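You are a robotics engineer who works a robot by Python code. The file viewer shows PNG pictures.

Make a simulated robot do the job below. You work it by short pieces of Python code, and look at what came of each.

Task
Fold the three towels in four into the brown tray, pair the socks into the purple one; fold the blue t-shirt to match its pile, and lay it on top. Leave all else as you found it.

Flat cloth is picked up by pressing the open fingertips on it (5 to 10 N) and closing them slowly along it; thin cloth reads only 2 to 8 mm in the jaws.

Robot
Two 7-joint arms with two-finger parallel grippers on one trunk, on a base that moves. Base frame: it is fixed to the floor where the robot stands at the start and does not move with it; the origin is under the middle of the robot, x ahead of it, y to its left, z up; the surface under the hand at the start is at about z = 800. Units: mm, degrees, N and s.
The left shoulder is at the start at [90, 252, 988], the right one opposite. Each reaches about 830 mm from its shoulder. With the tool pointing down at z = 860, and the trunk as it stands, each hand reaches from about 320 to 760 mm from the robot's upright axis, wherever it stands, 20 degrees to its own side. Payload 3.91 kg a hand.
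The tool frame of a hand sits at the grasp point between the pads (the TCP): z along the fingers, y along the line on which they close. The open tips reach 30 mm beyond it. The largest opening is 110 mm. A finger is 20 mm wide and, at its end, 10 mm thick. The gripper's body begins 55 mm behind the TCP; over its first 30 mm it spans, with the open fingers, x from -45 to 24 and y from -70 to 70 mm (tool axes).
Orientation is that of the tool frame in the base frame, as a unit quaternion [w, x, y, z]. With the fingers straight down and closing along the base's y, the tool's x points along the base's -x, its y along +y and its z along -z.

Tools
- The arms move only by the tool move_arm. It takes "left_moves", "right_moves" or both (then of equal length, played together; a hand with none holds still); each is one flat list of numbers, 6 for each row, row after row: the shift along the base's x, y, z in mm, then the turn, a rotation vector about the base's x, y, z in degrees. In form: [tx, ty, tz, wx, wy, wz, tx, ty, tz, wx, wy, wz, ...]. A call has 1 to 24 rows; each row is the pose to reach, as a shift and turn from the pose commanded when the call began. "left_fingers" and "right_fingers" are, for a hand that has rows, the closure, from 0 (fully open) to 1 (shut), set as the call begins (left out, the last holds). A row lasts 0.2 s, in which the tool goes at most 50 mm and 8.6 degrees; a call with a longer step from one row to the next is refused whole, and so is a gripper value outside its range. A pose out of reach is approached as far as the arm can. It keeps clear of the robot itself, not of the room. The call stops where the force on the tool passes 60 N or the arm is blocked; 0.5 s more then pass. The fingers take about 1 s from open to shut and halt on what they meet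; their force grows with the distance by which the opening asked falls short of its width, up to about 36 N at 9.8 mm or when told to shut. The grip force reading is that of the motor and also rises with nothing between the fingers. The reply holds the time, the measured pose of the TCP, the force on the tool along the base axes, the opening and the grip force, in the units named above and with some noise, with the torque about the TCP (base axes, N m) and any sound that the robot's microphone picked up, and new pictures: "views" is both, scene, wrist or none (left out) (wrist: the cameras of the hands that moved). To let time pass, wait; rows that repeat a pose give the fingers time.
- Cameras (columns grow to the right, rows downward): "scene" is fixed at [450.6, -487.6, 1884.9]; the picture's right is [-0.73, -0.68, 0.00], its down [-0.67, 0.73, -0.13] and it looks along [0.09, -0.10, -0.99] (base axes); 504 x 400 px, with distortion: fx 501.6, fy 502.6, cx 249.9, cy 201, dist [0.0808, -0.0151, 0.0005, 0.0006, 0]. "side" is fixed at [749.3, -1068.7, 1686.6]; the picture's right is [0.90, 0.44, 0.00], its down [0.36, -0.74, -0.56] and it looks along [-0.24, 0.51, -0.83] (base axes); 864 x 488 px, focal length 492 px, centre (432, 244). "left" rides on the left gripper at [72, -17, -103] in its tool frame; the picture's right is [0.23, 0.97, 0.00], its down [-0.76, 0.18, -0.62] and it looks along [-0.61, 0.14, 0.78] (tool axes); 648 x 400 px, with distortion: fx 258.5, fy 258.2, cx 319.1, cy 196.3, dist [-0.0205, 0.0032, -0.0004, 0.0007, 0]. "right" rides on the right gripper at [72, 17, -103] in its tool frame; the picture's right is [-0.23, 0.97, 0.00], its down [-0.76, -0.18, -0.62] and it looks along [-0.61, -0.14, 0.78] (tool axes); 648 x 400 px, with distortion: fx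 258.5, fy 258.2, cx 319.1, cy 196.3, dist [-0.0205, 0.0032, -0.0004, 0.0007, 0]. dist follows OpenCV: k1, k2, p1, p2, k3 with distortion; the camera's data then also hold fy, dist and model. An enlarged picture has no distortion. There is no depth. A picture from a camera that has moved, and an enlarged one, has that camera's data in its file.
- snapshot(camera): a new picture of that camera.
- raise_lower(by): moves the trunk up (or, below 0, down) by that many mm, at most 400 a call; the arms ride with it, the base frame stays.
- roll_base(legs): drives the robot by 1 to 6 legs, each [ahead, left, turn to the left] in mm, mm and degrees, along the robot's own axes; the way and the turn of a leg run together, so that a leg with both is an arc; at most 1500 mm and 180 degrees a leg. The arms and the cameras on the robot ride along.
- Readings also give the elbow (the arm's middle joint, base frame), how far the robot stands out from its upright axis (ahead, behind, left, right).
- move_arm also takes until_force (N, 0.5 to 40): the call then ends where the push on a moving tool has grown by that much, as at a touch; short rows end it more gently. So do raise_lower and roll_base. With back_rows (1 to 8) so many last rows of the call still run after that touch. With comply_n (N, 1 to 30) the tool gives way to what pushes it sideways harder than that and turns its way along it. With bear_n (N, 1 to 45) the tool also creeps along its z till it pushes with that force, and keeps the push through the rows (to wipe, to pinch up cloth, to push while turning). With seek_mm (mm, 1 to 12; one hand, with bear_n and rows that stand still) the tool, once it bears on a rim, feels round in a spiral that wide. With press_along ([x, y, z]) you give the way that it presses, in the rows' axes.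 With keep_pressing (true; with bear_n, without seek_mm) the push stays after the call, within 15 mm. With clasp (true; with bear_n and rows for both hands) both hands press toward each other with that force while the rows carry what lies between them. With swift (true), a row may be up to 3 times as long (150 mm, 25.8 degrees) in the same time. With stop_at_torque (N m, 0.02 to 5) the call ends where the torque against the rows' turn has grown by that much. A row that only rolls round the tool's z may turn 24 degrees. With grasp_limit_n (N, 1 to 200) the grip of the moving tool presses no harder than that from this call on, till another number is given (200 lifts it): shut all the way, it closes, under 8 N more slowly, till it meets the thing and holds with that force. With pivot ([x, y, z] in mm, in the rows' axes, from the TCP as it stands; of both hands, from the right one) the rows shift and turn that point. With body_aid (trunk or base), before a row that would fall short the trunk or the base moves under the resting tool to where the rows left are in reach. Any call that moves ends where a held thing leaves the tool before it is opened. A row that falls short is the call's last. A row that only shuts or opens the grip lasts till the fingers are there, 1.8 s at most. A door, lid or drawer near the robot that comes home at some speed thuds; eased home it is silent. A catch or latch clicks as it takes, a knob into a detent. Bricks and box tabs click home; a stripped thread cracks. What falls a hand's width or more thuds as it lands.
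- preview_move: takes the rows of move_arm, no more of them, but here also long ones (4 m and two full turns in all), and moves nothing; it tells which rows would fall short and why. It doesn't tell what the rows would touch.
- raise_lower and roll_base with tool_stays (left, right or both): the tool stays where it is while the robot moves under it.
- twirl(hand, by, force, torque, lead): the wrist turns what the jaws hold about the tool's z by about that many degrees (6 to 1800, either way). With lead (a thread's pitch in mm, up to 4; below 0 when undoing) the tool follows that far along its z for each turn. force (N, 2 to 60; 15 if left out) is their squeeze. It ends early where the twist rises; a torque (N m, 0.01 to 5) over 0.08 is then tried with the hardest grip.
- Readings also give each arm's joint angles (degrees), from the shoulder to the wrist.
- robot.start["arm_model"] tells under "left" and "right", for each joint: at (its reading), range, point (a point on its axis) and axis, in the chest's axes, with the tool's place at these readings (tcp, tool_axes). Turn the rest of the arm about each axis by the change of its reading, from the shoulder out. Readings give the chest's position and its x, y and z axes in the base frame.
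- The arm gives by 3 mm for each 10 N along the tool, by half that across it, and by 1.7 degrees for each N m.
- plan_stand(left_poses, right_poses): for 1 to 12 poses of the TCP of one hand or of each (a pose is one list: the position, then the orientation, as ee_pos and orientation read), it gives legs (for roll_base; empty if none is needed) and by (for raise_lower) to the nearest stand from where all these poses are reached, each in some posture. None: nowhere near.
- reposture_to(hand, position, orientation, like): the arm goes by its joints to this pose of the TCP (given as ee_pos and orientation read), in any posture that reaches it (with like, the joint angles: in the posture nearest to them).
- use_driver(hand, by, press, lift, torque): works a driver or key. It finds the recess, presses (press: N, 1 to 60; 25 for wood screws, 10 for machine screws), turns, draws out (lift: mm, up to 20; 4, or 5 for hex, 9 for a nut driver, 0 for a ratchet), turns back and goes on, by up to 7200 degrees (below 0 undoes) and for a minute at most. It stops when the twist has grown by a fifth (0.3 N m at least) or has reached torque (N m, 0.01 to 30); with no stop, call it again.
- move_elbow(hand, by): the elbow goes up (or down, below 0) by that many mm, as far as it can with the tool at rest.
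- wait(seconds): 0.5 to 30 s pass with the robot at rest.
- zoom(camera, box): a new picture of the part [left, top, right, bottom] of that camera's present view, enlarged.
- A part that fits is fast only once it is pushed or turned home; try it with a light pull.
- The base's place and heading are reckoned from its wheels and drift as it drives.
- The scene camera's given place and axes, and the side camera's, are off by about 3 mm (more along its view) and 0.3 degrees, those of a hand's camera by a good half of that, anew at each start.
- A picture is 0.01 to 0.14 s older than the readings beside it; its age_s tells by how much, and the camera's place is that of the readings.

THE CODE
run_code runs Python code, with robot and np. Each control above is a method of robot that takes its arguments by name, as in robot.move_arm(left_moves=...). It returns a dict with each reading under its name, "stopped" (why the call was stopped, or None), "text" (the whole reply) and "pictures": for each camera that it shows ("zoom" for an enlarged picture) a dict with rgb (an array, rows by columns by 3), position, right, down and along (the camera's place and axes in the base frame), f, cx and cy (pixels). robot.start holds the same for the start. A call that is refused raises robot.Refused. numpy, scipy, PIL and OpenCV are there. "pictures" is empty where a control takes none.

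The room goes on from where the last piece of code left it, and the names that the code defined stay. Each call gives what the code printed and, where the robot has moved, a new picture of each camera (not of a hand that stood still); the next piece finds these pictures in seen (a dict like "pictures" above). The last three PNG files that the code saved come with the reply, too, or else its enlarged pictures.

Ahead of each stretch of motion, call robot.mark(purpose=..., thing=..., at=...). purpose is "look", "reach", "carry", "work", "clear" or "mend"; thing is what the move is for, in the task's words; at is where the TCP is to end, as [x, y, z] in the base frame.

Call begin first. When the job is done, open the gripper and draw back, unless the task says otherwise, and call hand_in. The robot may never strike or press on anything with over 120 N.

Request:
begin()

```text
The code runs in /workdir/runs/start0.
time: 0.0
left_ee_pos: [499.9, -23.7, 975.1]
left_orientation: [-0.001, -0.003, 1.0, 0.003]
left_ft_force: [0.0, 0.0, 0.0]
left_wrist_torque: [0.0, 0.0, 0.0]
left_opening: 109.8
left_grasp_force: 0.0
left_joint angles: [148.9, 7.0, -88.9, 81.2, -68.3, 97.3, -103.9]
left_elbow: [398.1, 263.1, 1116.9]
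right_ee_pos: [363.2, -463.1, 1054.5]
right_orientation: [-0.001, 0.003, 1.0, -0.003]
right_ft_force: [0.0, 0.0, 0.0]
right_wrist_torque: [0.0, 0.0, 0.0]
right_opening: 109.8
right_grasp_force: 0.2
right_joint angles: [51.9, 125.8, 3.1, 107.0, 129.1, -97.8, 15.9]
right_elbow: [67.0, -521.1, 1185.0]
trunk travel left (down, up): [-247.0, 267.0]
robot x, y, heading: [5.7, -0.1, -0.1]
stands out: [540.0, 320.0, 320.0, 600.0]
chest position: [74.0, -0.1, 1000.1]
chest axes: [[0.8052, 0.0, -0.593], [0.0, 1.0, 0.0], [0.593, 0.0, 0.8052]]
at 0 s; pictures: scene, right, left, side
```

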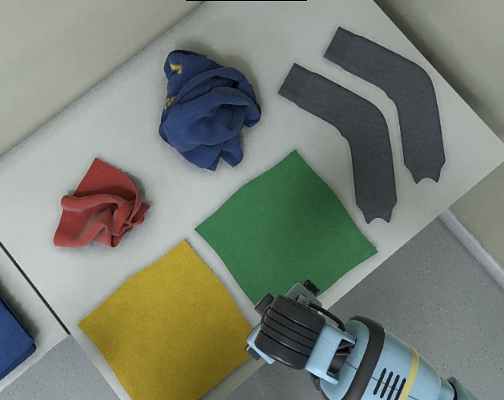

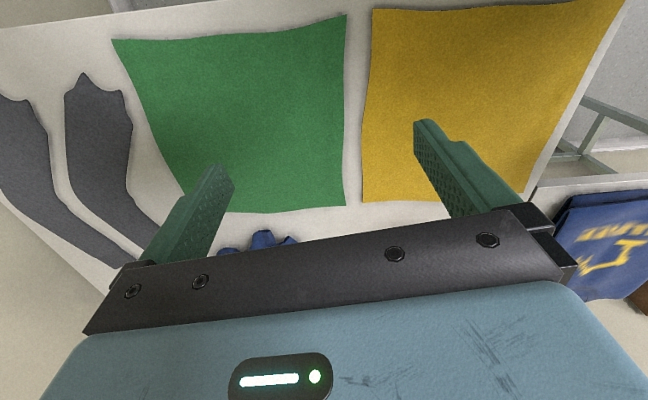

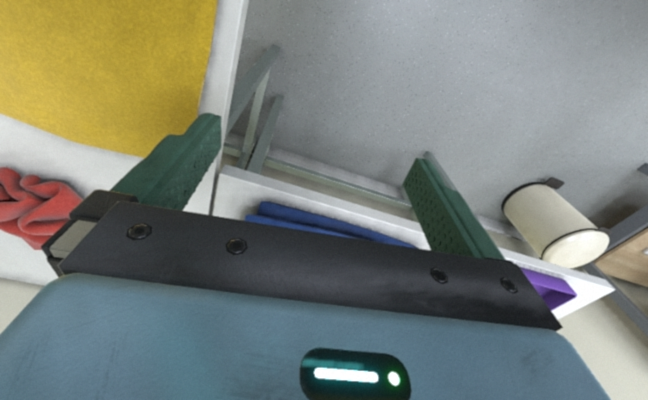

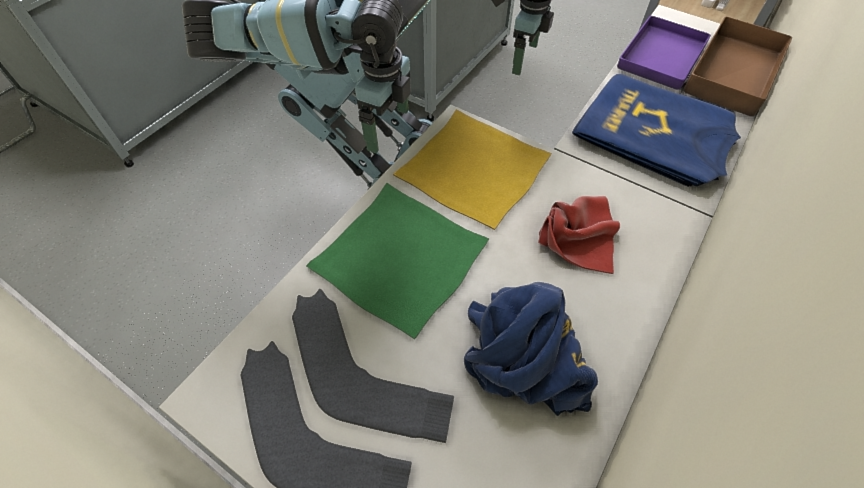

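```python
import numpy as np, cv2, json
from PIL import Image
print(robot.start.keys())
for k,v in robot.start['pictures'].items():
    print(k,{a:(b if a!='rgb' else b.shape) for a,b in v.items()})
print(robot.start['arm_model'])
print([m for m in dir(robot) if not m.startswith('_')])
z=robot.zoom(camera='side',box=[540,0,830,220])
Image.fromarray(z['pictures']['zoom']['rgb']).save('z1.png')
print({a:(b if a!='rgb' else b.shape) for a,b in z['pictures']['zoom'].items()})
z=robot.zoom(camera='side',box=[430,170,660,430])
Image.fromarray(z['pictures']['zoom']['rgb']).save('z2.png')
z=robot.zoom(camera='scene',box=[30,20,290,270])
Image.fromarray(z['pictures']['zoom']['rgb']).save('z3.png')
```

```text
dict_keys(['stopped', 'text', 'time', 'left_ee_pos', 'left_orientation', 'left_ft_force', 'left_wrist_torque', 'left_opening', 'left_grasp_force', 'left_joint angles', 'left_elbow', 'right_ee_pos', 'right_orientation', 'right_ft_force', 'right_wrist_torque', 'right_opening', 'right_grasp_force', 'right_joint angles', 'right_elbow', 'trunk travel left (down, up)', 'robot x, y, heading', 'stands out', 'chest position', 'chest axes', 'pictures', 'arm_model'])
scene {'position': array([ 450.6, -487.6, 1884.9]), 'right': array([-0.7347, -0.6784,  0.    ]), 'down': array([-0.6726,  0.7285, -0.1303]), 'along': array([ 0.0884, -0.0957, -0.9915]), 'f': 501.6, 'cx': 249.9, 'cy': 201.0, 'fy': 502.6, 'dist': array([ 0.0808, -0.0151,  0.0005,  0.0006,  0.    ]), 'model': 'radial', 'age_s': 0.111, 'rgb': (400, 504, 3)}
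right {'position': array([ 291.6, -445. , 1156.4]), 'right': array([ 0.2314,  0.9729, -0.0053]), 'down': array([ 0.7618, -0.1778,  0.6228]), 'along': array([ 0.605 , -0.1482, -0.7823]), 'f': 258.5, 'cx': 319.1, 'cy': 196.3, 'fy': 258.2, 'dist': array([-0.0205,  0.0032, -0.0004,  0.0007,  0.    ]), 'model': 'radial', 'age_s': 0.026, 'rgb': (400, 648, 3)}
left {'position': array([ 427.4,  -41.5, 1079.3]), 'right': array([-0.233 ,  0.9725,  0.0056]), 'down': array([0.7621, 0.1791, 0.6221]), 'along': array([ 0.604 ,  0.1492, -0.7829]), 'f': 258.5, 'cx': 319.1, 'cy': 196.3, 'fy': 258.2, 'dist': array([-0.0205,  0.0032, -0.0004,  0.0007,  0.    ]), 'model': 'radial', 'age_s': 0.029, 'rgb': (400, 648, 3)}
side {'position': array([  749.3, -1068.7,  1686.6]), 'right': array([0.9001, 0.4356, 0.    ]), 'down': array([ 0.3602, -0.7443, -0.5623]), 'along': array([-0.245 ,  0.5061, -0.8269]), 'f': 491.7, 'cx': 432.0, 'cy': 244.0, 'age_s': 0.092, 'rgb': (488, 864, 3)}
{'left': {'at': [148.89, 6.97, -88.9, 81.15, -68.31, 97.29, -103.93], 'range': [[-66.0, 170.0], [-23.0, 147.0], [-147.0, 147.0], [2.0, 144.0], [-164.0, 164.0], [-115.0, 115.0], [-172.0, 172.0]], 'point': [[20.0, 182.0, 0.0], [20.0, 252.0, 0.0], [71.2, 264.1, 84.9], [192.1, 262.6, 286.3], [219.3, 176.2, 334.8], [245.3, -24.7, 385.6], [277.8, -24.5, 341.3]], 'axis': [[0.0, -1.0, 0.0], [-0.8562, 0.0, 0.5166], [-0.5128, -0.1213, -0.8499], [0.8573, -0.0191, -0.5145], [-0.1245, 0.962, -0.2432], [0.7811, 0.2461, 0.5739], [-0.5912, -0.0046, 0.8065]], 'slides': [False, False, False, False, False, False, False], 'tcp': [357.6, -23.9, 232.4], 'tool_axes': [[-0.8065, -0.0055, -0.5912], [-0.0072, 1.0, 0.0005], [0.5912, 0.0046, -0.8065]]}, 'right': {'at': [51.9, 125.76, 3.12, 106.96, 129.11, -97.76, 15.86], 'range': [[-66.0, 170.0], [-23.0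, 147.0], [-147.0, 147.0], [2.0, 144.0], [-164.0, 164.0], [-115.0, 115.0], [-172.0, 172.0]], 'point': [[20.0, -182.0, 0.0], [20.0, -252.0, 0.0], [-25.9, -333.0, 36.0], [-115.6, -521.1, 144.4], [-55.9, -517.8, 228.0], [88.3, -462.0, 368.5], [120.8, -462.3, 324.1]], 'axis': [[0.0, -1.0, 0.0], [-0.617, 0.0, -0.787], [-0.4599, -0.8114, 0.3606], [-0.6712, 0.5836, 0.457], [0.6902, 0.2672, 0.6725], [0.2136, -0.9632, 0.1634], [0.5919, -0.0054, -0.806]], 'slides': [False, False, False, False, False, False, False], 'tcp': [200.7, -463.1, 215.3], 'tool_axes': [[-0.806, 0.0046, -0.5919], [0.0069, 1.0, -0.0017], [0.5919, -0.0054, -0.806]]}}
['Refused', 'start']
{'position': array([  749.3, -1068.7,  1686.6]), 'right': array([0.9001, 0.4356, 0.    ]), 'down': array([ 0.3602, -0.7443, -0.5623]), 'along': array([-0.245 ,  0.5061, -0.8269]), 'f': 1090.6, 'cx': -94.3, 'cy': 541.2, 'age_s': 0.092, 'rgb': (488, 864, 3)}
at 0 s; pictures: z1.png, z2.png, z3.png
```

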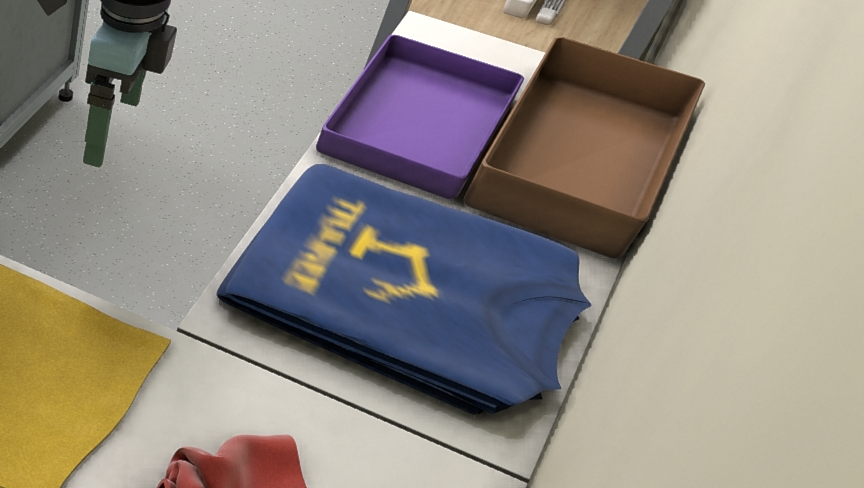

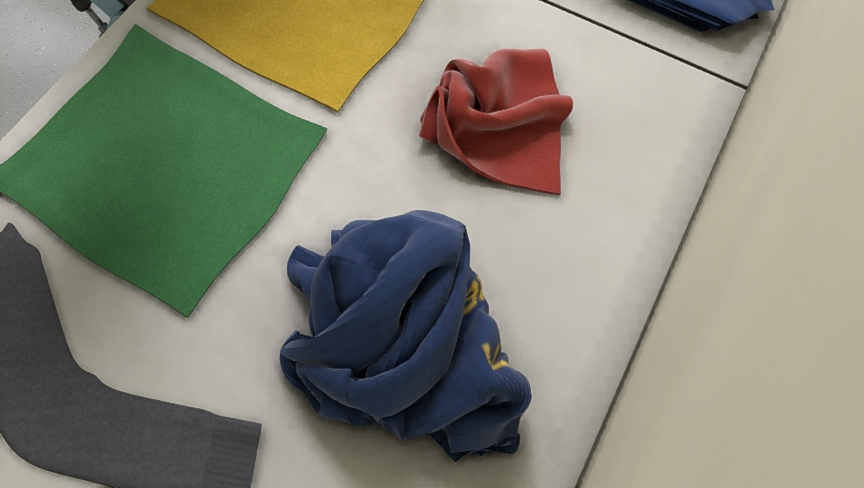

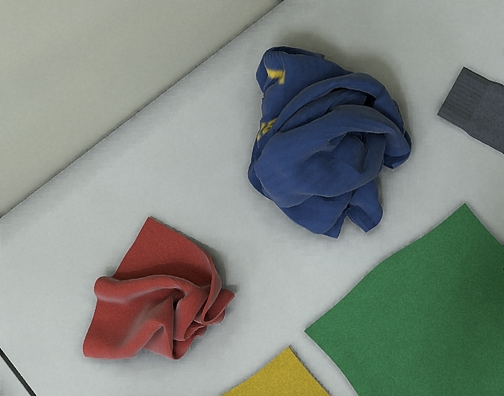

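```python
from scipy.spatial.transform import Rotation as Rot
def proj(c,P):
    P=np.asarray(P,float); d=P-c['position']
    x=d@c['right']; y=d@c['down']; z=d@c['along']
    x=x/z;y=y/z
    if 'dist' in c and c['dist'] is not None:
        k1,k2,p1,p2,k3=c['dist']; r2=x*x+y*y
        rad=1+k1*r2+k2*r2*r2+k3*r2**3
        x,y=x*rad+2*p1*x*y+p2*(r2+2*x*x), y*rad+p1*(r2+2*y*y)+2*p2*x*y
    u=c['f']*x+c['cx']; v=c.get('fy',c['f'])*y+c['cy']
    u=np.where(z>0,u,-1e4)
    return np.stack([u,v],-1)
def ray(c,uv):
    x=(uv[0]-c['cx'])/c['f']; y=(uv[1]-c['cy'])/c.get('fy',c['f'])
    if 'dist' in c and c['dist'] is not None:
        p=cv2.undistortPoints(np.array([[[x,y]]],float),np.eye(3),np.array(c['dist']))[0,0]; x,y=p
    d=c['along']+x*c['right']+y*c['down']; return d/np.linalg.norm(d)
def bp(c,uv,z=800):
    d=ray(c,uv); t=(z-c['position'][2])/d[2]; return c['position']+t*d
def tri(c1,u1,c2,u2):
    A=np.zeros((3,3));b=np.zeros(3)
    for c,u in((c1,u1),(c2,u2)):
        d=ray(c,u);M=np.eye(3)-np.outer(d,d);A+=M;b+=M@c['position']
    p=np.linalg.solve(A,b)
    e=np.linalg.norm(np.cross(p-c1['position'],ray(c1,u1)))
    return p,e
def topmap(c,xr,yr,z=800,s=1.0,grid=100,pts=None):
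    # picture: up = +x, left = +y
    xs=np.arange(xr[1],xr[0],-1/s); ys=np.arange(yr[1],yr[0],-1/s)
    X,Y=np.meshgrid(xs,ys,indexing='ij')
    uv=proj(c,np.stack([X,Y,np.full_like(X,z)],-1)).astype(np.float32)
    im=cv2.remap(np.ascontiguousarray(c['rgb']),uv[...,0],uv[...,1],cv2.INTER_CUBIC)
    if grid:
        ov=im.copy()
        for x in range(int(np.ceil(xr[0]/grid)*grid),int(xr[1])+1,grid):
            r=int(round((xr[1]-x)*s)); cv2.line(ov,(0,r),(im.shape[1],r),(255,255,255),1)
        for y in range(int(np.ceil(yr[0]/grid)*grid),int(yr[1])+1,grid):
            q=int(round((yr[1]-y)*s)); cv2.line(ov,(q,0),(q,im.shape[0]),(255,255,255),1)
        im=cv2.addWeighted(ov,0.35,im,0.65,0)
        for x in range(int(np.ceil(xr[0]/grid)*grid),int(xr[1])+1,grid):
            r=int(round((xr[1]-x)*s)); cv2.putText(im,str(x),(2,r-2),0,0.42,(255,0,0),1)
        for y in range(int(np.ceil(yr[0]/grid)*grid),int(yr[1])+1,grid):
            q=int(round((yr[1]-y)*s)); cv2.putText(im,str(y),(q+2,12),0,0.42,(255,0,0),1)
    if pts is not None:
        for p in pts: cv2.circle(im,(int((yr[1]-p[1])*s),int((xr[1]-p[0])*s)),4,(255,0,255),1)
    return im
def save(im,n): Image.fromarray(im).save(n)
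S=robot.start['pictures']
save(topmap(S['scene'],(200,1150),(-1250,300),s=0.8),'m1.png')
save(topmap(S['side'],(200,1250),(-1250,800),s=0.7),'m2.png')
```

```text
at 0 s; pictures: m1.png, m2.png
```

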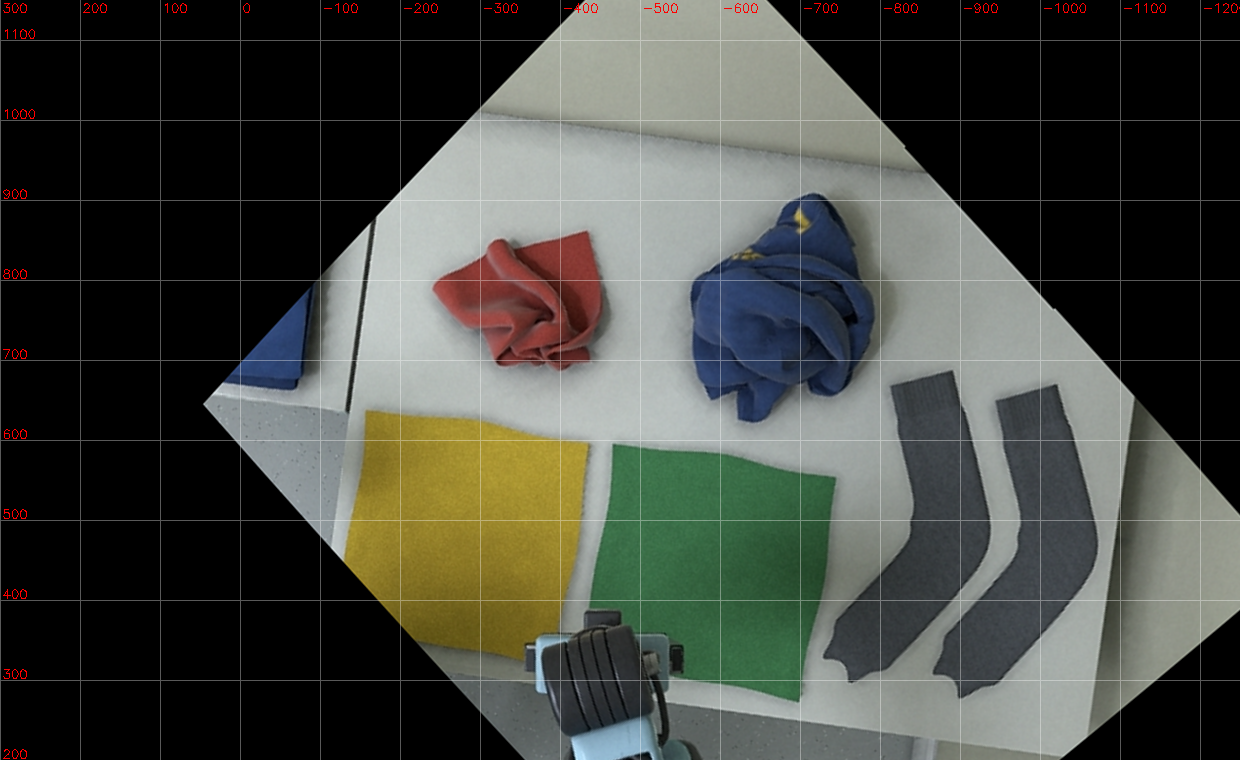

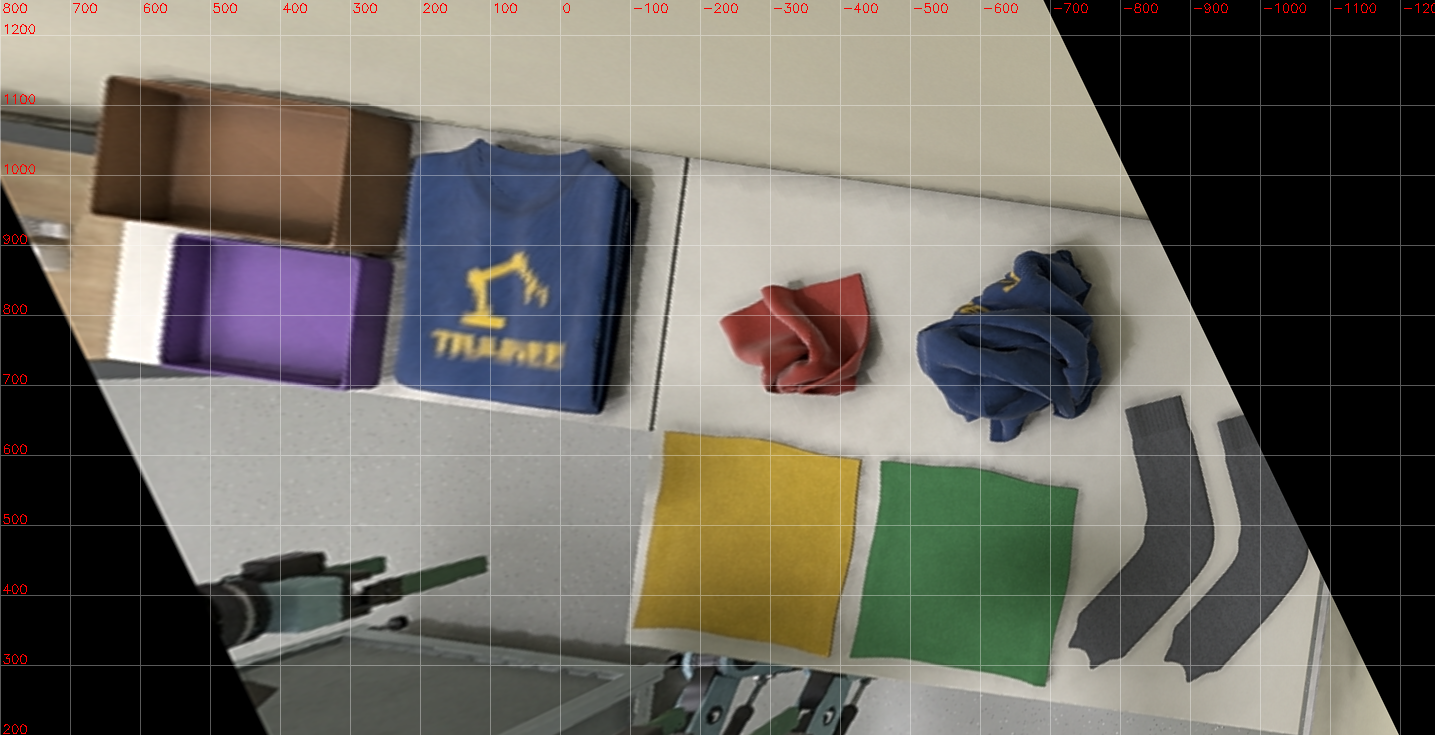

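```python
def Z(cam,box):
    return robot.zoom(camera=cam,box=[int(b) for b in box])['pictures']['zoom']
zp=Z('side',[565,65,755,200]); save(zp['rgb'],'z1.png')
zt=Z('side',[610,5,800,120]); save(zt['rgb'],'z2.png')
zr=Z('right',[520,160,648,320]); save(zr['rgb'],'z3.png')
```

```text
at 0 s; pictures: z1.png, z2.png, z3.png
```

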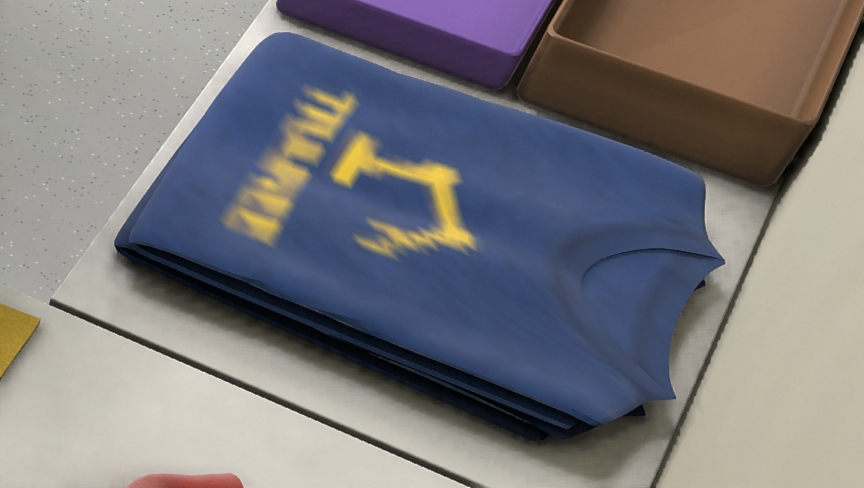

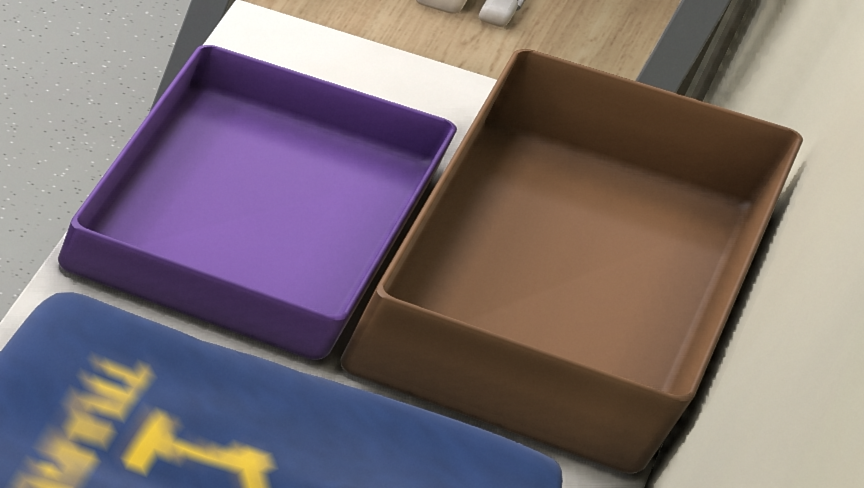

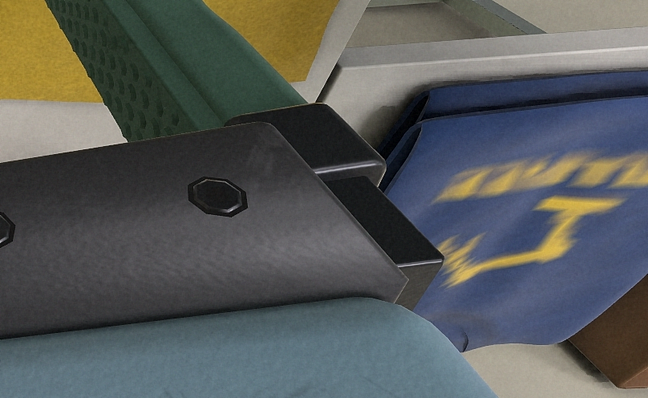

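```python
np.set_printoptions(precision=1,suppress=True)
sc,sd=S['scene'],S['side']
pairs={'g_fl':((194.5,230),(489.5,237.5)),'g_fr':((296,149),(415,337.5)),'g_nr':((377.5,253),(307,265)),
'y_fl':((77.5,325),(551,152.5)),'y_fr':((186.5,238.5),(495.5,228)),'sock':((295,63),(446,442)),'red':((96.5,157),(613,273))}
for k,(a,b) in pairs.items(): print(k,*tri(sc,a,sd,b), bp(sc,a),bp(sd,b))
for k,u in {'nl':(454,105),'nr':(160,406),'fl':(711,216),'fr*':(597,487),'side_nr':(555,149)}.items(): print(k,bp(sd,u))
print('brown bottom',bp(zt,(342,368)),bp(zt,(645,473)))
print('purple bottom',bp(zt,(58,268)),bp(zt,(325,360)))
for z in (860,870,880): print('brown top',z,[bp(zt,u,z) for u in [(380,288),(690,402),(803,135),(520,48)]])
for z in (835,845,855): print('purple top',z,[bp(zt,u,z) for u in [(72,222),(342,320),(458,124),(205,44)]])
print('pile bottom',bp(zp,(116,250),803),bp(zp,(540,440),803))
for z in (830,840,850): print('pile top',z,[bp(zp,u,z) for u in [(128,243),(585,425),(676,398),(725,263),(705,178),(280,30)]])
```

```text
g_fl [ 593. -464.  811.] 2.1072207931803466 [ 592.5 -464.7  800. ] [ 593.  -455.4  800. ]
g_fr [ 552.3 -742.3  811.4] 2.6905296163718613 [ 551.  -746.3  800. ] [ 552.2 -736.9  800. ]
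g_nr [ 273.4 -693.1  806.1] 1.6258514162880984 [ 270.9 -695.2  800. ] [ 271.6 -689.9  800. ]
y_fl [ 634.2 -159.9  810.8] 1.047017039128832 [ 635.  -157.1  800. ] [ 633.7 -148.   800. ]
y_fr [ 594.3 -438.7  815.4] 4.086780733281474 [ 592.6 -439.7  800. ] [ 595.3 -425.5  800. ]
sock [ 685.3 -887.   807. ] 2.2178494766461196 [ 684.8 -890.6  800. ] [ 686.7 -884.5  800. ]
red [ 857.5 -435.7  810.9] 1.4830957896272612 [ 860.1 -435.7  800. ] [ 860.2 -426.9  800. ]
nl [342.4 -91.8 800. ]
nr [  202.5 -1051.3   800. ]
fl [1022.8 -181.2  800. ]
fr* [ 937.9 -840.4  800. ]
side_nr [ 638.9 -132.   800. ]
brown bottom [891.1 234.9 800. ] [1079.   214.3  800. ]
purple bottom [699.2 257.6 800. ] [879.7 238.3 800. ]
brown top 860 [array([889.4, 235.9, 860. ]), array([1074.5,  205.4,  860. ]), array([1117.9,  527.4,  860. ]), array([933.1, 552.5, 860. ])]
brown top 870 [array([887.7, 220.2, 870. ]), array([1070.6,  190. ,  870. ]), array([1113.5,  508.1,  870. ]), array([930.9, 532.9, 870. ])]
brown top 880 [array([886. , 204.4, 880. ]), array([1066.7,  174.6,  880. ]), array([1109. ,  488.8,  880. ]), array([928.7, 513.3, 880. ])]
purple top 835 [array([697.6, 257.8, 835. ]), array([877.3, 231.5, 835. ]), array([912.3, 485.1, 835. ]), array([733.3, 507.8, 835. ])]
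purple top 845 [array([698.2, 242.2, 845. ]), array([875.8, 216.3, 845. ]), array([910.4, 466.9, 845. ]), array([733.5, 489.3, 845. ])]
purple top 855 [array([698.8, 226.6, 855. ]), array([874.3, 201. , 855. ]), array([908.5, 448.6, 855. ]), array([733.7, 470.8, 855. ])]
pile bottom [663.5 -64.5 803. ] [ 964.2 -115.5  803. ]
pile top 830 [array([671.6, -84.9, 830. ]), array([ 981.3, -119.3,  830. ]), array([1030.4,  -69.9,  830. ]), array([1044.4,   73.8,  830. ]), array([1021.5,  157.8,  830. ]), array([709.1, 191.6, 830. ])]
pile top 840 [array([672.5, -96.4, 840. ]), array([ 978.6, -130.3,  840. ]), array([1027.2,  -81.6,  840. ]), array([1040.9,   60.5,  840. ]), array([1018.4,  143.5,  840. ]), array([709.6, 176.8, 840. ])]
pile top 850 [array([ 673.4, -107.9,  850. ]), array([ 975.9, -141.4,  850. ]), array([1023.9,  -93.2,  850. ]), array([1037.5,   47.1,  850. ]), array([1015.2,  129.2,  850. ]), array([710.1, 162.1, 850. ])]
at 0 s; pictures: none, as the robot has not moved
```

```python
z1=Z('side',[170,0,560,220]); save(z1['rgb'],'z1.png')
z2=Z('left',[150,0,648,330]); save(z2['rgb'],'z2.png')
z3=Z('right',[480,0,648,220]); save(z3['rgb'],'z3.png')
print(robot.plan_stand(left_poses=[[600,-170,835,0,0,1,0],[350,-130,835,0,0,1,0]],right_poses=[[580,-420,835,0,0,1,0],[330,-380,835,0,0,1,0]])['text'])
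```

```text
legs: [[75.0, -75.0, 0.0], [0.0, 0.0, -15.0]]
by: 100.0
at 0 s; pictures: scene, side, z1.png, z2.png, z3.png
```

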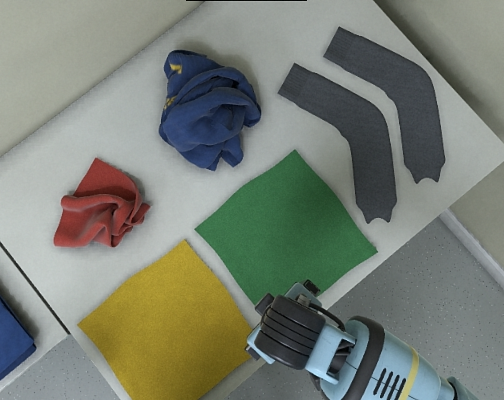

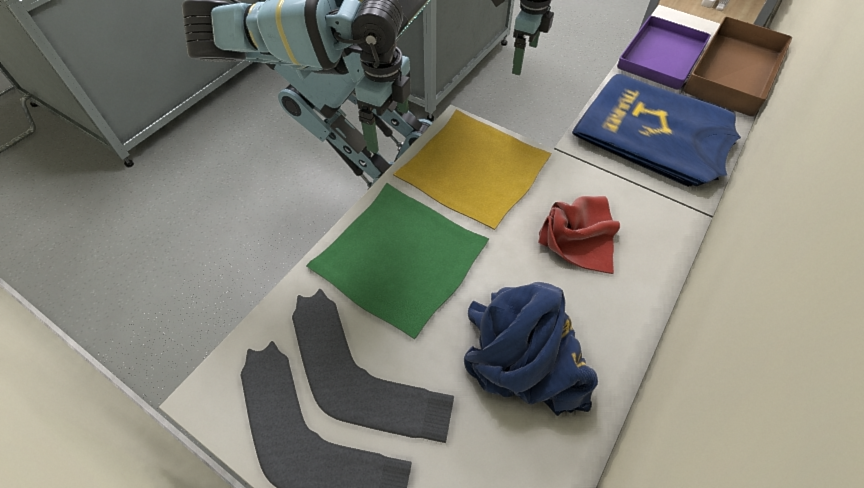

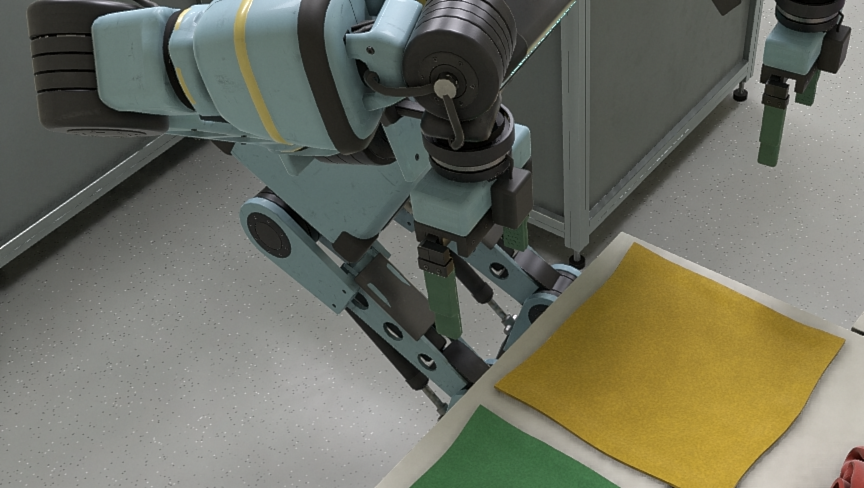

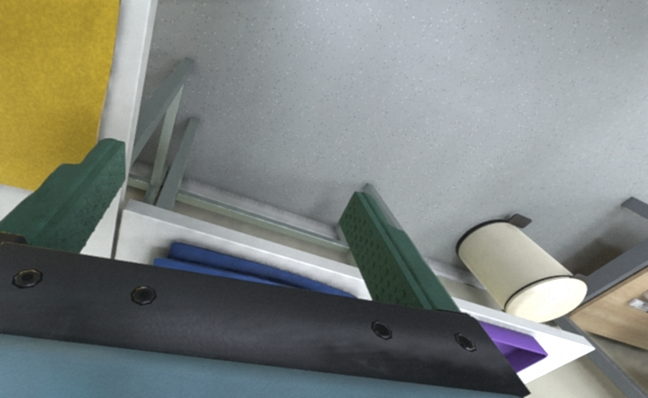

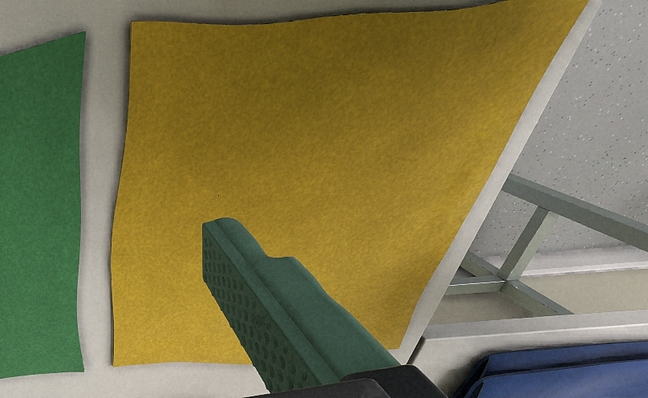

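```python
A=np.radians(-7.8)
U=np.array([np.cos(A),np.sin(A),0]);V=np.array([-np.sin(A),np.cos(A),0]);W=np.array([0,0,1.])
TM=np.stack([U,V,W],1)
def T2B(p): return TM@np.asarray(p,float)
def B2T(p): return np.asarray(p,float)@TM
lc=S['left']
for k,u in {'leg1':(276,47),'leg2':(278,97),'leg3':(428,153),'pedal':(553,181),'bin':(510,200),'desk':(643,168)}.items(): print(k,B2T(bp(lc,u,0)))
for k,u in {'cab1':(128,163),'cab2':(430,119),'cab3':(503,43),'wall':(160,406)}.items(): print(k,B2T(bp(sd,u,0)))
for k,u in {'nl':(454,105),'nr':(160,406),'fl':(711,216),'fr*':(597,487),'side_nr':(555,149),'side_nl':(659,6)}.items(): print(k,B2T(bp(sd,u,805)))
AM=robot.start['arm_model']
def fk(h,q,full=False):
    m=AM[h]; R=np.eye(3); t=np.zeros(3); pts=[];axs=[]
    for i in range(7):
        a=np.array(m['axis'][i]);a/=np.linalg.norm(a);p=np.array(m['point'][i])
        pts.append(R@p+t);axs.append(R@a)
        Ri=Rot.from_rotvec(a*np.radians(q[i]-m['at'][i])).as_matrix()
        t=R@(p-Ri@p)+t;R=R@Ri
    P=R@np.array(m['tcp'])+t; Rt=R@np.array(m['tool_axes']).T
    return (P,Rt,np.array(pts),np.array(axs)) if full else (P,Rt)
C0=np.array(robot.start['chest position']);CA=np.array(robot.start['chest axes']).T
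for h in('left','right'):
    P,Rt,pts,axs=fk(h,AM[h]['at'],True);print(h,C0+CA@P);print(np.round(CA@Rt,2)); print((CA@pts.T).T+C0)
```

```text
leg1 [630.5 -68.2   0. ]
leg2 [802.4 -12.    0. ]
leg3 [797.2 719.6   0. ]
pedal [ 696.4 1430.5    0. ]
bin [ 875.8 1318.7    0. ]
desk [ 469.5 1795.7    0. ]
cab1 [-1183.7  -407.6     0. ]
cab2 [-175.9  623.4    0. ]
cab3 [-181.4 1386.4    0. ]
wall [ -147.7 -1065.4     0. ]
nl [354.7 -49.6 805. ]
nr [  346.4 -1013.7   805. ]
fl [1037.1  -45.9  805. ]
fr* [1042.4 -706.8  805. ]
side_nr [652.2 -49.2 805. ]
side_nl [651.2 722.8 805. ]
left [499.8 -24.  975.2]
[[-1. -0. -0.]
 [-0.  1.  0.]
 [ 0.  0. -1.]]
[[  90.1  181.9  988.2]
 [  90.1  251.9  988.2]
 [ 181.7  264.  1026.2]
 [ 398.5  262.5 1116.7]
 [ 449.1  176.1 1139.6]
 [ 500.2  -24.8 1165.1]
 [ 500.1  -24.6 1110.2]]
right [ 363.3 -463.2 1054.4]
[[-1.  0. -0.]
 [ 0.  1. -0.]
 [ 0. -0. -1.]]
[[  90.1 -182.1  988.2]
 [  90.1 -252.1  988.2]
 [  74.5 -333.1 1044.4]
 [  66.5 -521.2 1184.9]
 [ 164.2 -517.9 1216.8]
 [ 363.6 -462.1 1244.5]
 [ 363.5 -462.4 1189.4]]
at 0 s; pictures: none, as the robot has not moved
```

```python
ST={'last':robot.start}
def upd(r):
    ST['last']=r; return r
def cur(h):
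    r=ST['last']; q=r[h+'_orientation']
    return B2T(r[h+'_ee_pos']), Rot.from_matrix(TM.T)*Rot.from_quat([q[1],q[2],q[3],q[0]])
R0=Rot.from_matrix(np.diag([-1.,1,-1]))
def ori(yaw=0,tu=0,tv=0):
    # tu: fingers lean to point toward +u (deg); tv: toward +v
    return Rot.from_rotvec(np.radians([tv,-tu,0]))*Rot.from_rotvec([0,0,np.radians(yaw)])*R0
def stand():
    x,y,hd=ST['last']['robot x, y, heading']; p=B2T([x,y,0]); return np.array([p[0],p[1],hd-np.degrees(A)])
def relrows(h,poses):
    p0,r0=cur(h); out=[]
    for p,r in poses:
        out+=list(TM@(np.asarray(p,float)-p0))+list(TM@np.degrees((r*r0.inv()).as_rotvec()))
    return [float(round(x,2)) for x in out]
def pv(L=None,R=None,at=None,dz=0):
    kw={}
    for h,P in(('left',L),('right',R)):
        if P is None: continue
        if at is not None:
            s=stand(); d=Rot.from_rotvec([0,0,np.radians(s[2]-at[2])])
            P=[(d.apply(np.asarray(p,float)-[at[0],at[1],dz])+[s[0],s[1],0],d*r) for p,r in P]
        kw[h+'_moves']=relrows(h,P)
    try: return robot.preview_move(**kw)['text']
    except robot.Refused as e: return 'REF '+str(e)
print(stand(),cur('left')[0],cur('right')[0])
for ur in(-60,0,50):
  for name,seq in {'far2near':[(630,900,0),(630,835,0),(505,950,15),(375,850,40)],'near2far':[(385,900,0),(385,835,0),(505,950,-15),(640,850,-35)]}.items():
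    L=[((u,-90,z),ori(-90,t)) for u,z,t in seq];R=[((u,-325,z),ori(90,t)) for u,z,t in seq]
    print(ur,name,pv(L,R,at=(ur,-207,0)))
for u in [(440,212),(504,272),(455,212)]: print(B2T(bp(sc,u,0)),B2T(bp(sc,u,80)))
```

```text
[5.7 0.7 7.7] [498.5  44.4 975.1] [ 422.7 -409.5 1054.5]
-60 far2near left hand would fall short: row 1, 2, 3, 4 (row 1: joint 7 at its end (1 is at the shoulder); short by 114.0 mm and 41.0 degrees; another posture of the arm reaches the last pose; with body_aid the robot looks for a place from which the rows are in reach)
right hand would fall short: row 1, 2, 3 (row 1: joint 2 at its end (1 is at the shoulder); short by 138.0 mm and 24.0 degrees; another posture of the arm reaches the last pose; with body_aid the robot looks for a place from which the rows are in reach)
-60 near2far left hand would fall short: row 1, 2, 3, 4 (row 1: joint 6, 7 at its end (1 is at the shoulder); short by 24.0 mm and 13.0 degrees; no clear posture reaches the last pose from here; it does with the base 200.0 mm ahead and 0.0 to the left; with body_aid the robot looks for a place from which the rows are in reach)
right hand would fall short: row 3, 4 (row 3: joint 2 at its end (1 is at the shoulder); short by 131.0 mm and 14.0 degrees; no clear posture reaches the last pose from here; it does with the base 200.0 mm ahead and 0.0 to the left; with body_aid the robot looks for a place from which the rows are in reach)
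0 far2near left hand would fall short: row 1, 2, 3, 4 (row 1: joint 7 at its end (1 is at the shoulder); short by 82.0 mm and 36.0 degrees; the last pose is in reach with the trunk moved by 150.0 mm; with body_aid the robot looks for a place from which the rows are in reach)
right hand would fall short: row 1, 2, 3, 4 (row 1: joint 2 at its end (1 is at the shoulder); short by 93.0 mm and 18.0 degrees; the last pose is in reach with the trunk moved by 150.0 mm; with body_aid the robot looks for a place from which the rows are in reach)
0 near2far left hand would fall short: row 2, 3, 4 (row 2: joint 6, 7 at its end (1 is at the shoulder); short by 55.0 mm and 1.0 degrees; no clear posture reaches the last pose from here; it does with the base 100.0 mm ahead and 0.0 to the left; it does with the tool turned by [0.0, -30.0, 0.0] degrees about the base axes; with body_aid the robot looks for a place from which the rows are in reach)
right hand would fall short: row 3, 4 (row 3: joint 2 at its end (1 is at the shoulder); short by 77.0 mm and 7.0 degrees; no clear posture reaches the last pose from here; it does with the base 100.0 mm ahead and 0.0 to the left; it does with the tool turned by [0.0, -30.0, 0.0] degrees about the base axes; with body_aid the robot looks for a place from which the rows are in reach)
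50 far2near left hand would fall short: row 1, 2, 3, 4 (row 1: joint 7 at its end (1 is at the shoulder); short by 60.0 mm and 31.0 degrees; the last pose is in reach with the trunk moved by 200.0 mm; with body_aid the robot looks for a place from which the rows are in reach)
right hand would fall short: row 1, 2, 3, 4 (row 1: joint 2 at its end (1 is at the shoulder); short by 57.0 mm and 11.0 degrees; the last pose is in reach with the trunk moved by 200.0 mm; with body_aid the robot looks for a place from which the rows are in reach)
50 near2far left hand would fall short: row 3, 4 (row 3: joint 6, 7 at its end (1 is at the shoulder); short by 115.0 mm and 11.0 degrees; another posture of the arm reaches the last pose; with body_aid the robot looks for a place from which the rows are in reach)
right hand would fall short: row 3, 4 (row 3: joint 2 at its end (1 is at the shoulder); short by 37.0 mm and 3.0 degrees; another posture of the arm reaches the last pose; with body_aid the robot looks for a place from which the rows are in reach)
[  220.5 -1101.2     0. ] [  232.9 -1072.4    80. ]
[  -85.9 -1128.6    -0. ] [  -60.5 -1098.6    80. ]
[  185.8 -1143.5     0. ] [  199.6 -1112.9    80. ]
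at 0 s; pictures: scene, side
```

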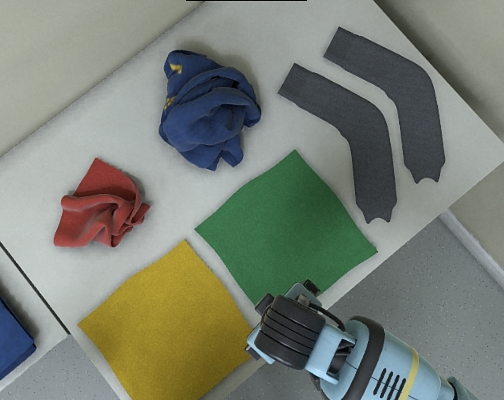

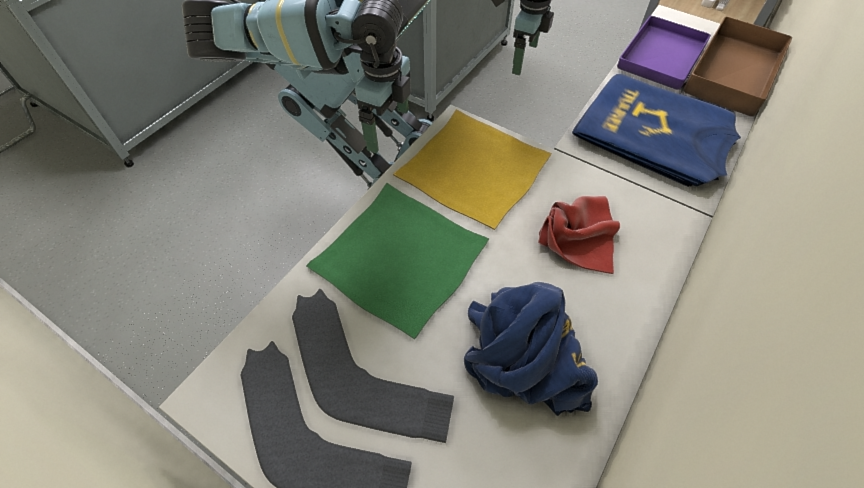

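```python
robot.mark(purpose='reach',thing='yellow towel',at=list(T2B([630,-90,900])))
r=upd(robot.raise_lower(by=170,tool_stays='both')); print(r['text'])
```

```text
time: 3.2
left_ee_pos: [499.5, -23.8, 974.7]
left_orientation: [-0.001, -0.003, 1.0, 0.003]
left_ft_force: [0.4, -0.1, -0.2]
left_wrist_torque: [0.02, 0.04, 0.0]
left_opening: 109.8
left_grasp_force: 0.1
left_joint angles: [125.8, 6.4, -102.1, 82.7, -78.0, 81.1, -105.5]
left_elbow: [389.0, 259.9, 1208.1]
right_ee_pos: [363.1, -463.4, 1053.2]
right_orientation: [-0.002, 0.001, 1.0, -0.003]
right_ft_force: [0.0, 0.1, 0.0]
right_wrist_torque: [-0.01, 0.01, -0.01]
right_opening: 109.8
right_grasp_force: 0.1
right_joint angles: [32.0, 114.5, -7.0, 118.3, 111.6, -79.4, 23.4]
right_elbow: [72.9, -555.9, 1290.1]
trunk travel left (down, up): [-417.0, 97.0]
robot x, y, heading: [5.7, -0.1, -0.1]
stands out: [540.0, 280.0, 320.0, 630.0]
chest position: [41.5, -0.1, 1161.5]
chest axes: [[0.9048, 0.0, -0.4258], [0.0, 1.0, 0.0], [0.4258, 0.0, 0.9048]]
at 3 s; pictures: scene, side
```

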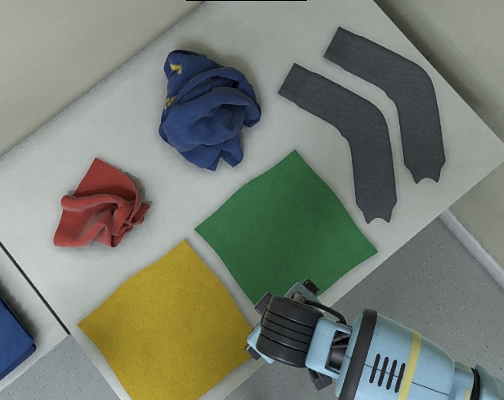

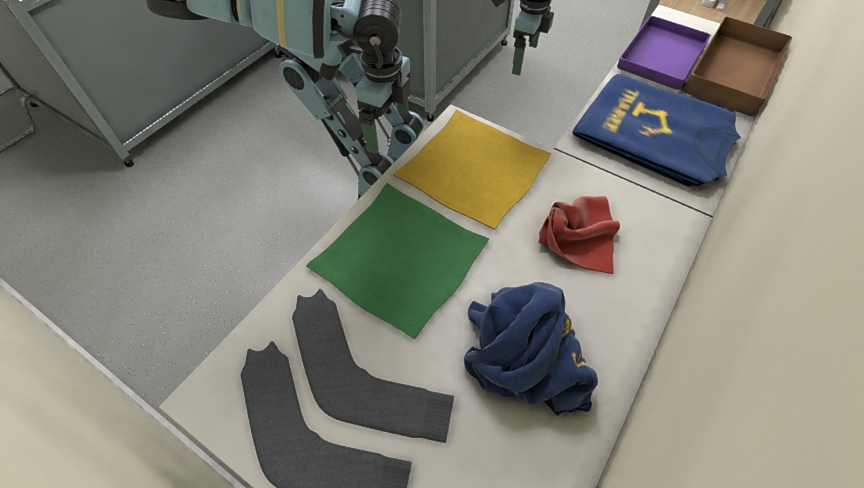

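```python
from scipy.optimize import least_squares
def chest(at=None,dz=0):
    r=ST['last']; C=B2T(r['chest position']); Rm=TM.T@np.array(r['chest axes']).T
    if at is not None:
        s=stand(); d=Rot.from_rotvec([0,0,np.radians(at[2]-s[2])]).as_matrix()
        C=d@(C-[s[0],s[1],0])+[at[0],at[1],0]; Rm=d@Rm
    if dz:
        hd=np.radians(at[2] if at is not None else stand()[2]); f=np.array([np.cos(hd),np.sin(hd),0]); l=np.array([-np.sin(hd),np.cos(hd),0])
        C=C+dz*(0.95*W-0.19*f); Rm=Rot.from_rotvec(-l*np.radians(11.2/170*dz)).as_matrix()@Rm
    return C,Rm
LO=np.array(AM['left']['range'])[:,0];HI=np.array(AM['left']['range'])[:,1]
def rod(a,t):
    K=np.array([[0,-a[2],a[1]],[a[2],0,-a[0]],[-a[1],a[0],0]]); return np.eye(3)+np.sin(t)*K+(1-np.cos(t))*K@K
_M={h:(np.array(AM[h]['axis'])/np.linalg.norm(AM[h]['axis'],axis=1)[:,None],np.array(AM[h]['point']),np.array(AM[h]['at']),np.array(AM[h]['tcp']),Rot.from_matrix(np.array(AM[h]['tool_axes']).T).as_matrix()) for h in AM}
def fk(h,q):
    ax,pt,at,tcp,ta=_M[h]; R=np.eye(3);t=np.zeros(3);pts=np.zeros((7,3));axs=np.zeros((7,3))
    for i in range(7):
        pts[i]=R@pt[i]+t;axs[i]=R@ax[i]; Ri=rod(ax[i],np.radians(q[i]-at[i])); t=R@(pt[i]-Ri@pt[i])+t;R=R@Ri
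    return R@tcp+t,R@ta,pts,axs
def ik(h,p,r,q0,ch,it=60,center=0.3):
    C,Rm=ch; pt=Rm.T@(np.asarray(p,float)-C); rt=Rm.T@r.as_matrix(); q=np.array(q0,float)
    for k in range(it):
        P,R,pts,axs=fk(h,q)
        e=np.r_[(pt-P)/300,Rot.from_matrix(rt@R.T).as_rotvec()]
        J=np.vstack([np.cross(axs,P-pts).T/300,axs.T])
        Ji=J.T@np.linalg.inv(J@J.T+2e-3*np.eye(6))
        g=np.exp(-(q-LO)/15)-np.exp(-(HI-q)/15)
        N=np.eye(7)-np.linalg.pinv(J)@J
        dq=Ji@e+(center*N@g if k<it-8 else 0)
        m=np.abs(dq).max(); dq*=min(1,0.3/max(m,1e-9))
        q=np.clip(q+np.degrees(dq),LO,HI)
    P,R,pts,axs=fk(h,q)
    err=np.linalg.norm(pt-P)+5*np.degrees(Rot.from_matrix(rt@R.T).magnitude())
    return q,err,min((q-LO).min(),(HI-q).min()),Rm@pts[3]+C
def chain(h,poses,q0,ch):
    out=[]
    for p,r in poses:
        q0,err,mg,el=ik(h,p,r,q0,ch); out.append((q0,err,mg,el))
    return out
def show(o):
    for q,err,mg,el in o: print('   ',np.round(q).astype(int),'err %.0f margin %.0f'%(err,mg),np.round(el))
seq=[(630,835,0),(505,950,15),(375,850,40)]
for ur in (60,110):
  ch=chest((ur,-207,0))
  for h,v,sg in(('left',-90,1),('right',-325,-1)):
    for yaw in(-90,90):
      for q0 in([60,50,-40,80,110,-80,0],[60,50,-40,80,-70,80,0]):
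        print(ur,h,yaw,q0[5]); show(chain(h,[((u,v,z),ori(yaw,t)) for u,z,t in seq],q0,ch))
```

```text
60 left -90 -80
    [103  21 -93  73  81 -80 -36] err 0 margin 35 [ 428.  135. 1083.]
    [120  35 -99 121  75 -81  -2] err 0 margin 23 [ 403.  211. 1175.]
    [ 101   26 -121  144   19 -105   35] err 12 margin 0 [ 412.  166. 1063.]
60 left -90 80
    [ 101   21  -89   73 -102   82  143] err 0 margin 29 [ 425.  136. 1073.]
    [  96   33  -72  121 -116  102  170] err 0 margin 2 [ 394.  204. 1064.]
    [  66   35  -89  144 -164  110  172] err 135 margin 0 [303. 212. 934.]
60 left 90 -80
    [ 99  21 -85  73  75 -84 143] err 0 margin 29 [ 422.  135. 1063.]
    [  95   33  -71  121   64 -103  170] err 0 margin 2 [ 393.  203. 1059.]
    [  8   5 -39 144 -29 -93 116] err 13 margin 0 [ 40.  57. 827.]
60 left 90 80
    [104  21 -95  73 -97  78 -36] err 0 margin 37 [ 429.  135. 1090.]
    [ 121   35 -100  121 -104   81   -2] err 0 margin 23 [ 403.  211. 1179.]
    [ 116   15 -133  144 -154   98   51] err 13 margin 0 [ 440.  112. 1134.]
60 right -90 -80
    [ 98  21 -85  74  75 -84 143] err 0 margin 29 [ 423. -550. 1063.]
    [  95   33  -71  121   64 -103  170] err 0 margin 2 [ 393. -618. 1059.]
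    [  8   5 -39 144 -29 -93 116] err 16 margin 0 [  40. -472.  828.]
60 right -90 80
    [104  21 -95  74 -97  78 -36] err 0 margin 37 [ 429. -551. 1090.]
    [ 121   35 -100  121 -104   81   -2] err 0 margin 23 [ 403. -626. 1178.]
    [ 116   16 -134  144 -154   98   52] err 16 margin 0 [ 441. -527. 1134.]
60 right 90 -80
    [103  21 -93  74  81 -80 -36] err 0 margin 35 [ 428. -551. 1083.]
    [120  35 -99 121  75 -81  -2] err 0 margin 23 [ 403. -626. 1174.]
    [ 101   26 -121  144   19 -105   34] err 15 margin 0 [ 411. -582. 1061.]
60 right 90 80
    [ 101   21  -89   74 -102   82  143] err 0 margin 29 [ 425. -551. 1073.]
    [  96   34  -72  121 -116  102  170] err 0 margin 2 [ 394. -619. 1064.]
    [  66   35  -89  144 -164  110  172] err 136 margin 0 [ 303. -627.  934.]
110 left -90 -80
    [103  26 -95  88  79 -80 -27] err 0 margin 35 [ 468.  165. 1086.]
    [ 122   35 -101  131   75  -82    7] err 0 margin 13 [ 450.  215. 1182.]
    [ 108   11 -134  144   25 -110   57] err 63 margin 0 [ 490.   85. 1092.]
110 left -90 80
    [  98   26  -87   88 -105   85  152] err 0 margin 20 [ 461.  166. 1062.]
    [  86   31  -64  131 -119  112  172] err 12 margin 0 [ 430.  196. 1020.]
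    [  64   34  -96  144 -164  115  172] err 206 margin 0 [343. 205. 921.]
110 left 90 -80
    [ 96  26 -84  88  73 -87 151] err 0 margin 21 [ 459.  165. 1052.]
    [  86   31  -63  131   60 -113  172] err 11 margin 0 [ 430.  195. 1018.]
    [ -3   6 -43 144 -37 -88 116] err 69 margin 0 [ 25.  61. 849.]
110 left 90 80
    [105  26 -97  88 -99  78 -27] err 0 margin 37 [ 469.  165. 1092.]
    [ 123   35 -102  131 -105   82    7] err 0 margin 13 [ 450.  214. 1185.]
    [ 117    2 -139  144 -149  104   68] err 64 margin 0 [ 497.   37. 1138.]
110 right -90 -80
    [ 96  27 -84  88  73 -87 151] err 0 margin 21 [ 459. -580. 1052.]
    [  86   32  -63  131   60 -113  172] err 11 margin 0 [ 430. -610. 1018.]
    [ -3   7 -43 144 -37 -88 116] err 71 margin 0 [  24. -477.  850.]
110 right -90 80
    [105  26 -97  88 -99  78 -27] err 0 margin 37 [ 470. -580. 1092.]
    [ 123   36 -102  131 -105   82    7] err 0 margin 13 [ 450. -629. 1185.]
    [ 117    2 -139  144 -150  104   69] err 67 margin 0 [ 498. -451. 1138.]
110 right 90 -80
    [103  27 -95  88  79 -80 -27] err 0 margin 35 [ 468. -581. 1086.]
    [ 122   36 -101  131   75  -82    7] err 0 margin 13 [ 450. -630. 1182.]
    [ 108   11 -134  144   25 -110   57] err 65 margin 0 [ 490. -501. 1090.]
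110 right 90 80
    [  98   27  -87   88 -105   85  152] err 0 margin 20 [ 462. -581. 1062.]
    [  86   32  -64  131 -119  112  172] err 13 margin 0 [ 430. -611. 1020.]
    [  63   34  -96  144 -164  115  172] err 208 margin 0 [ 343. -620.  922.]
at 3 s; pictures: none, as the robot has not moved
```

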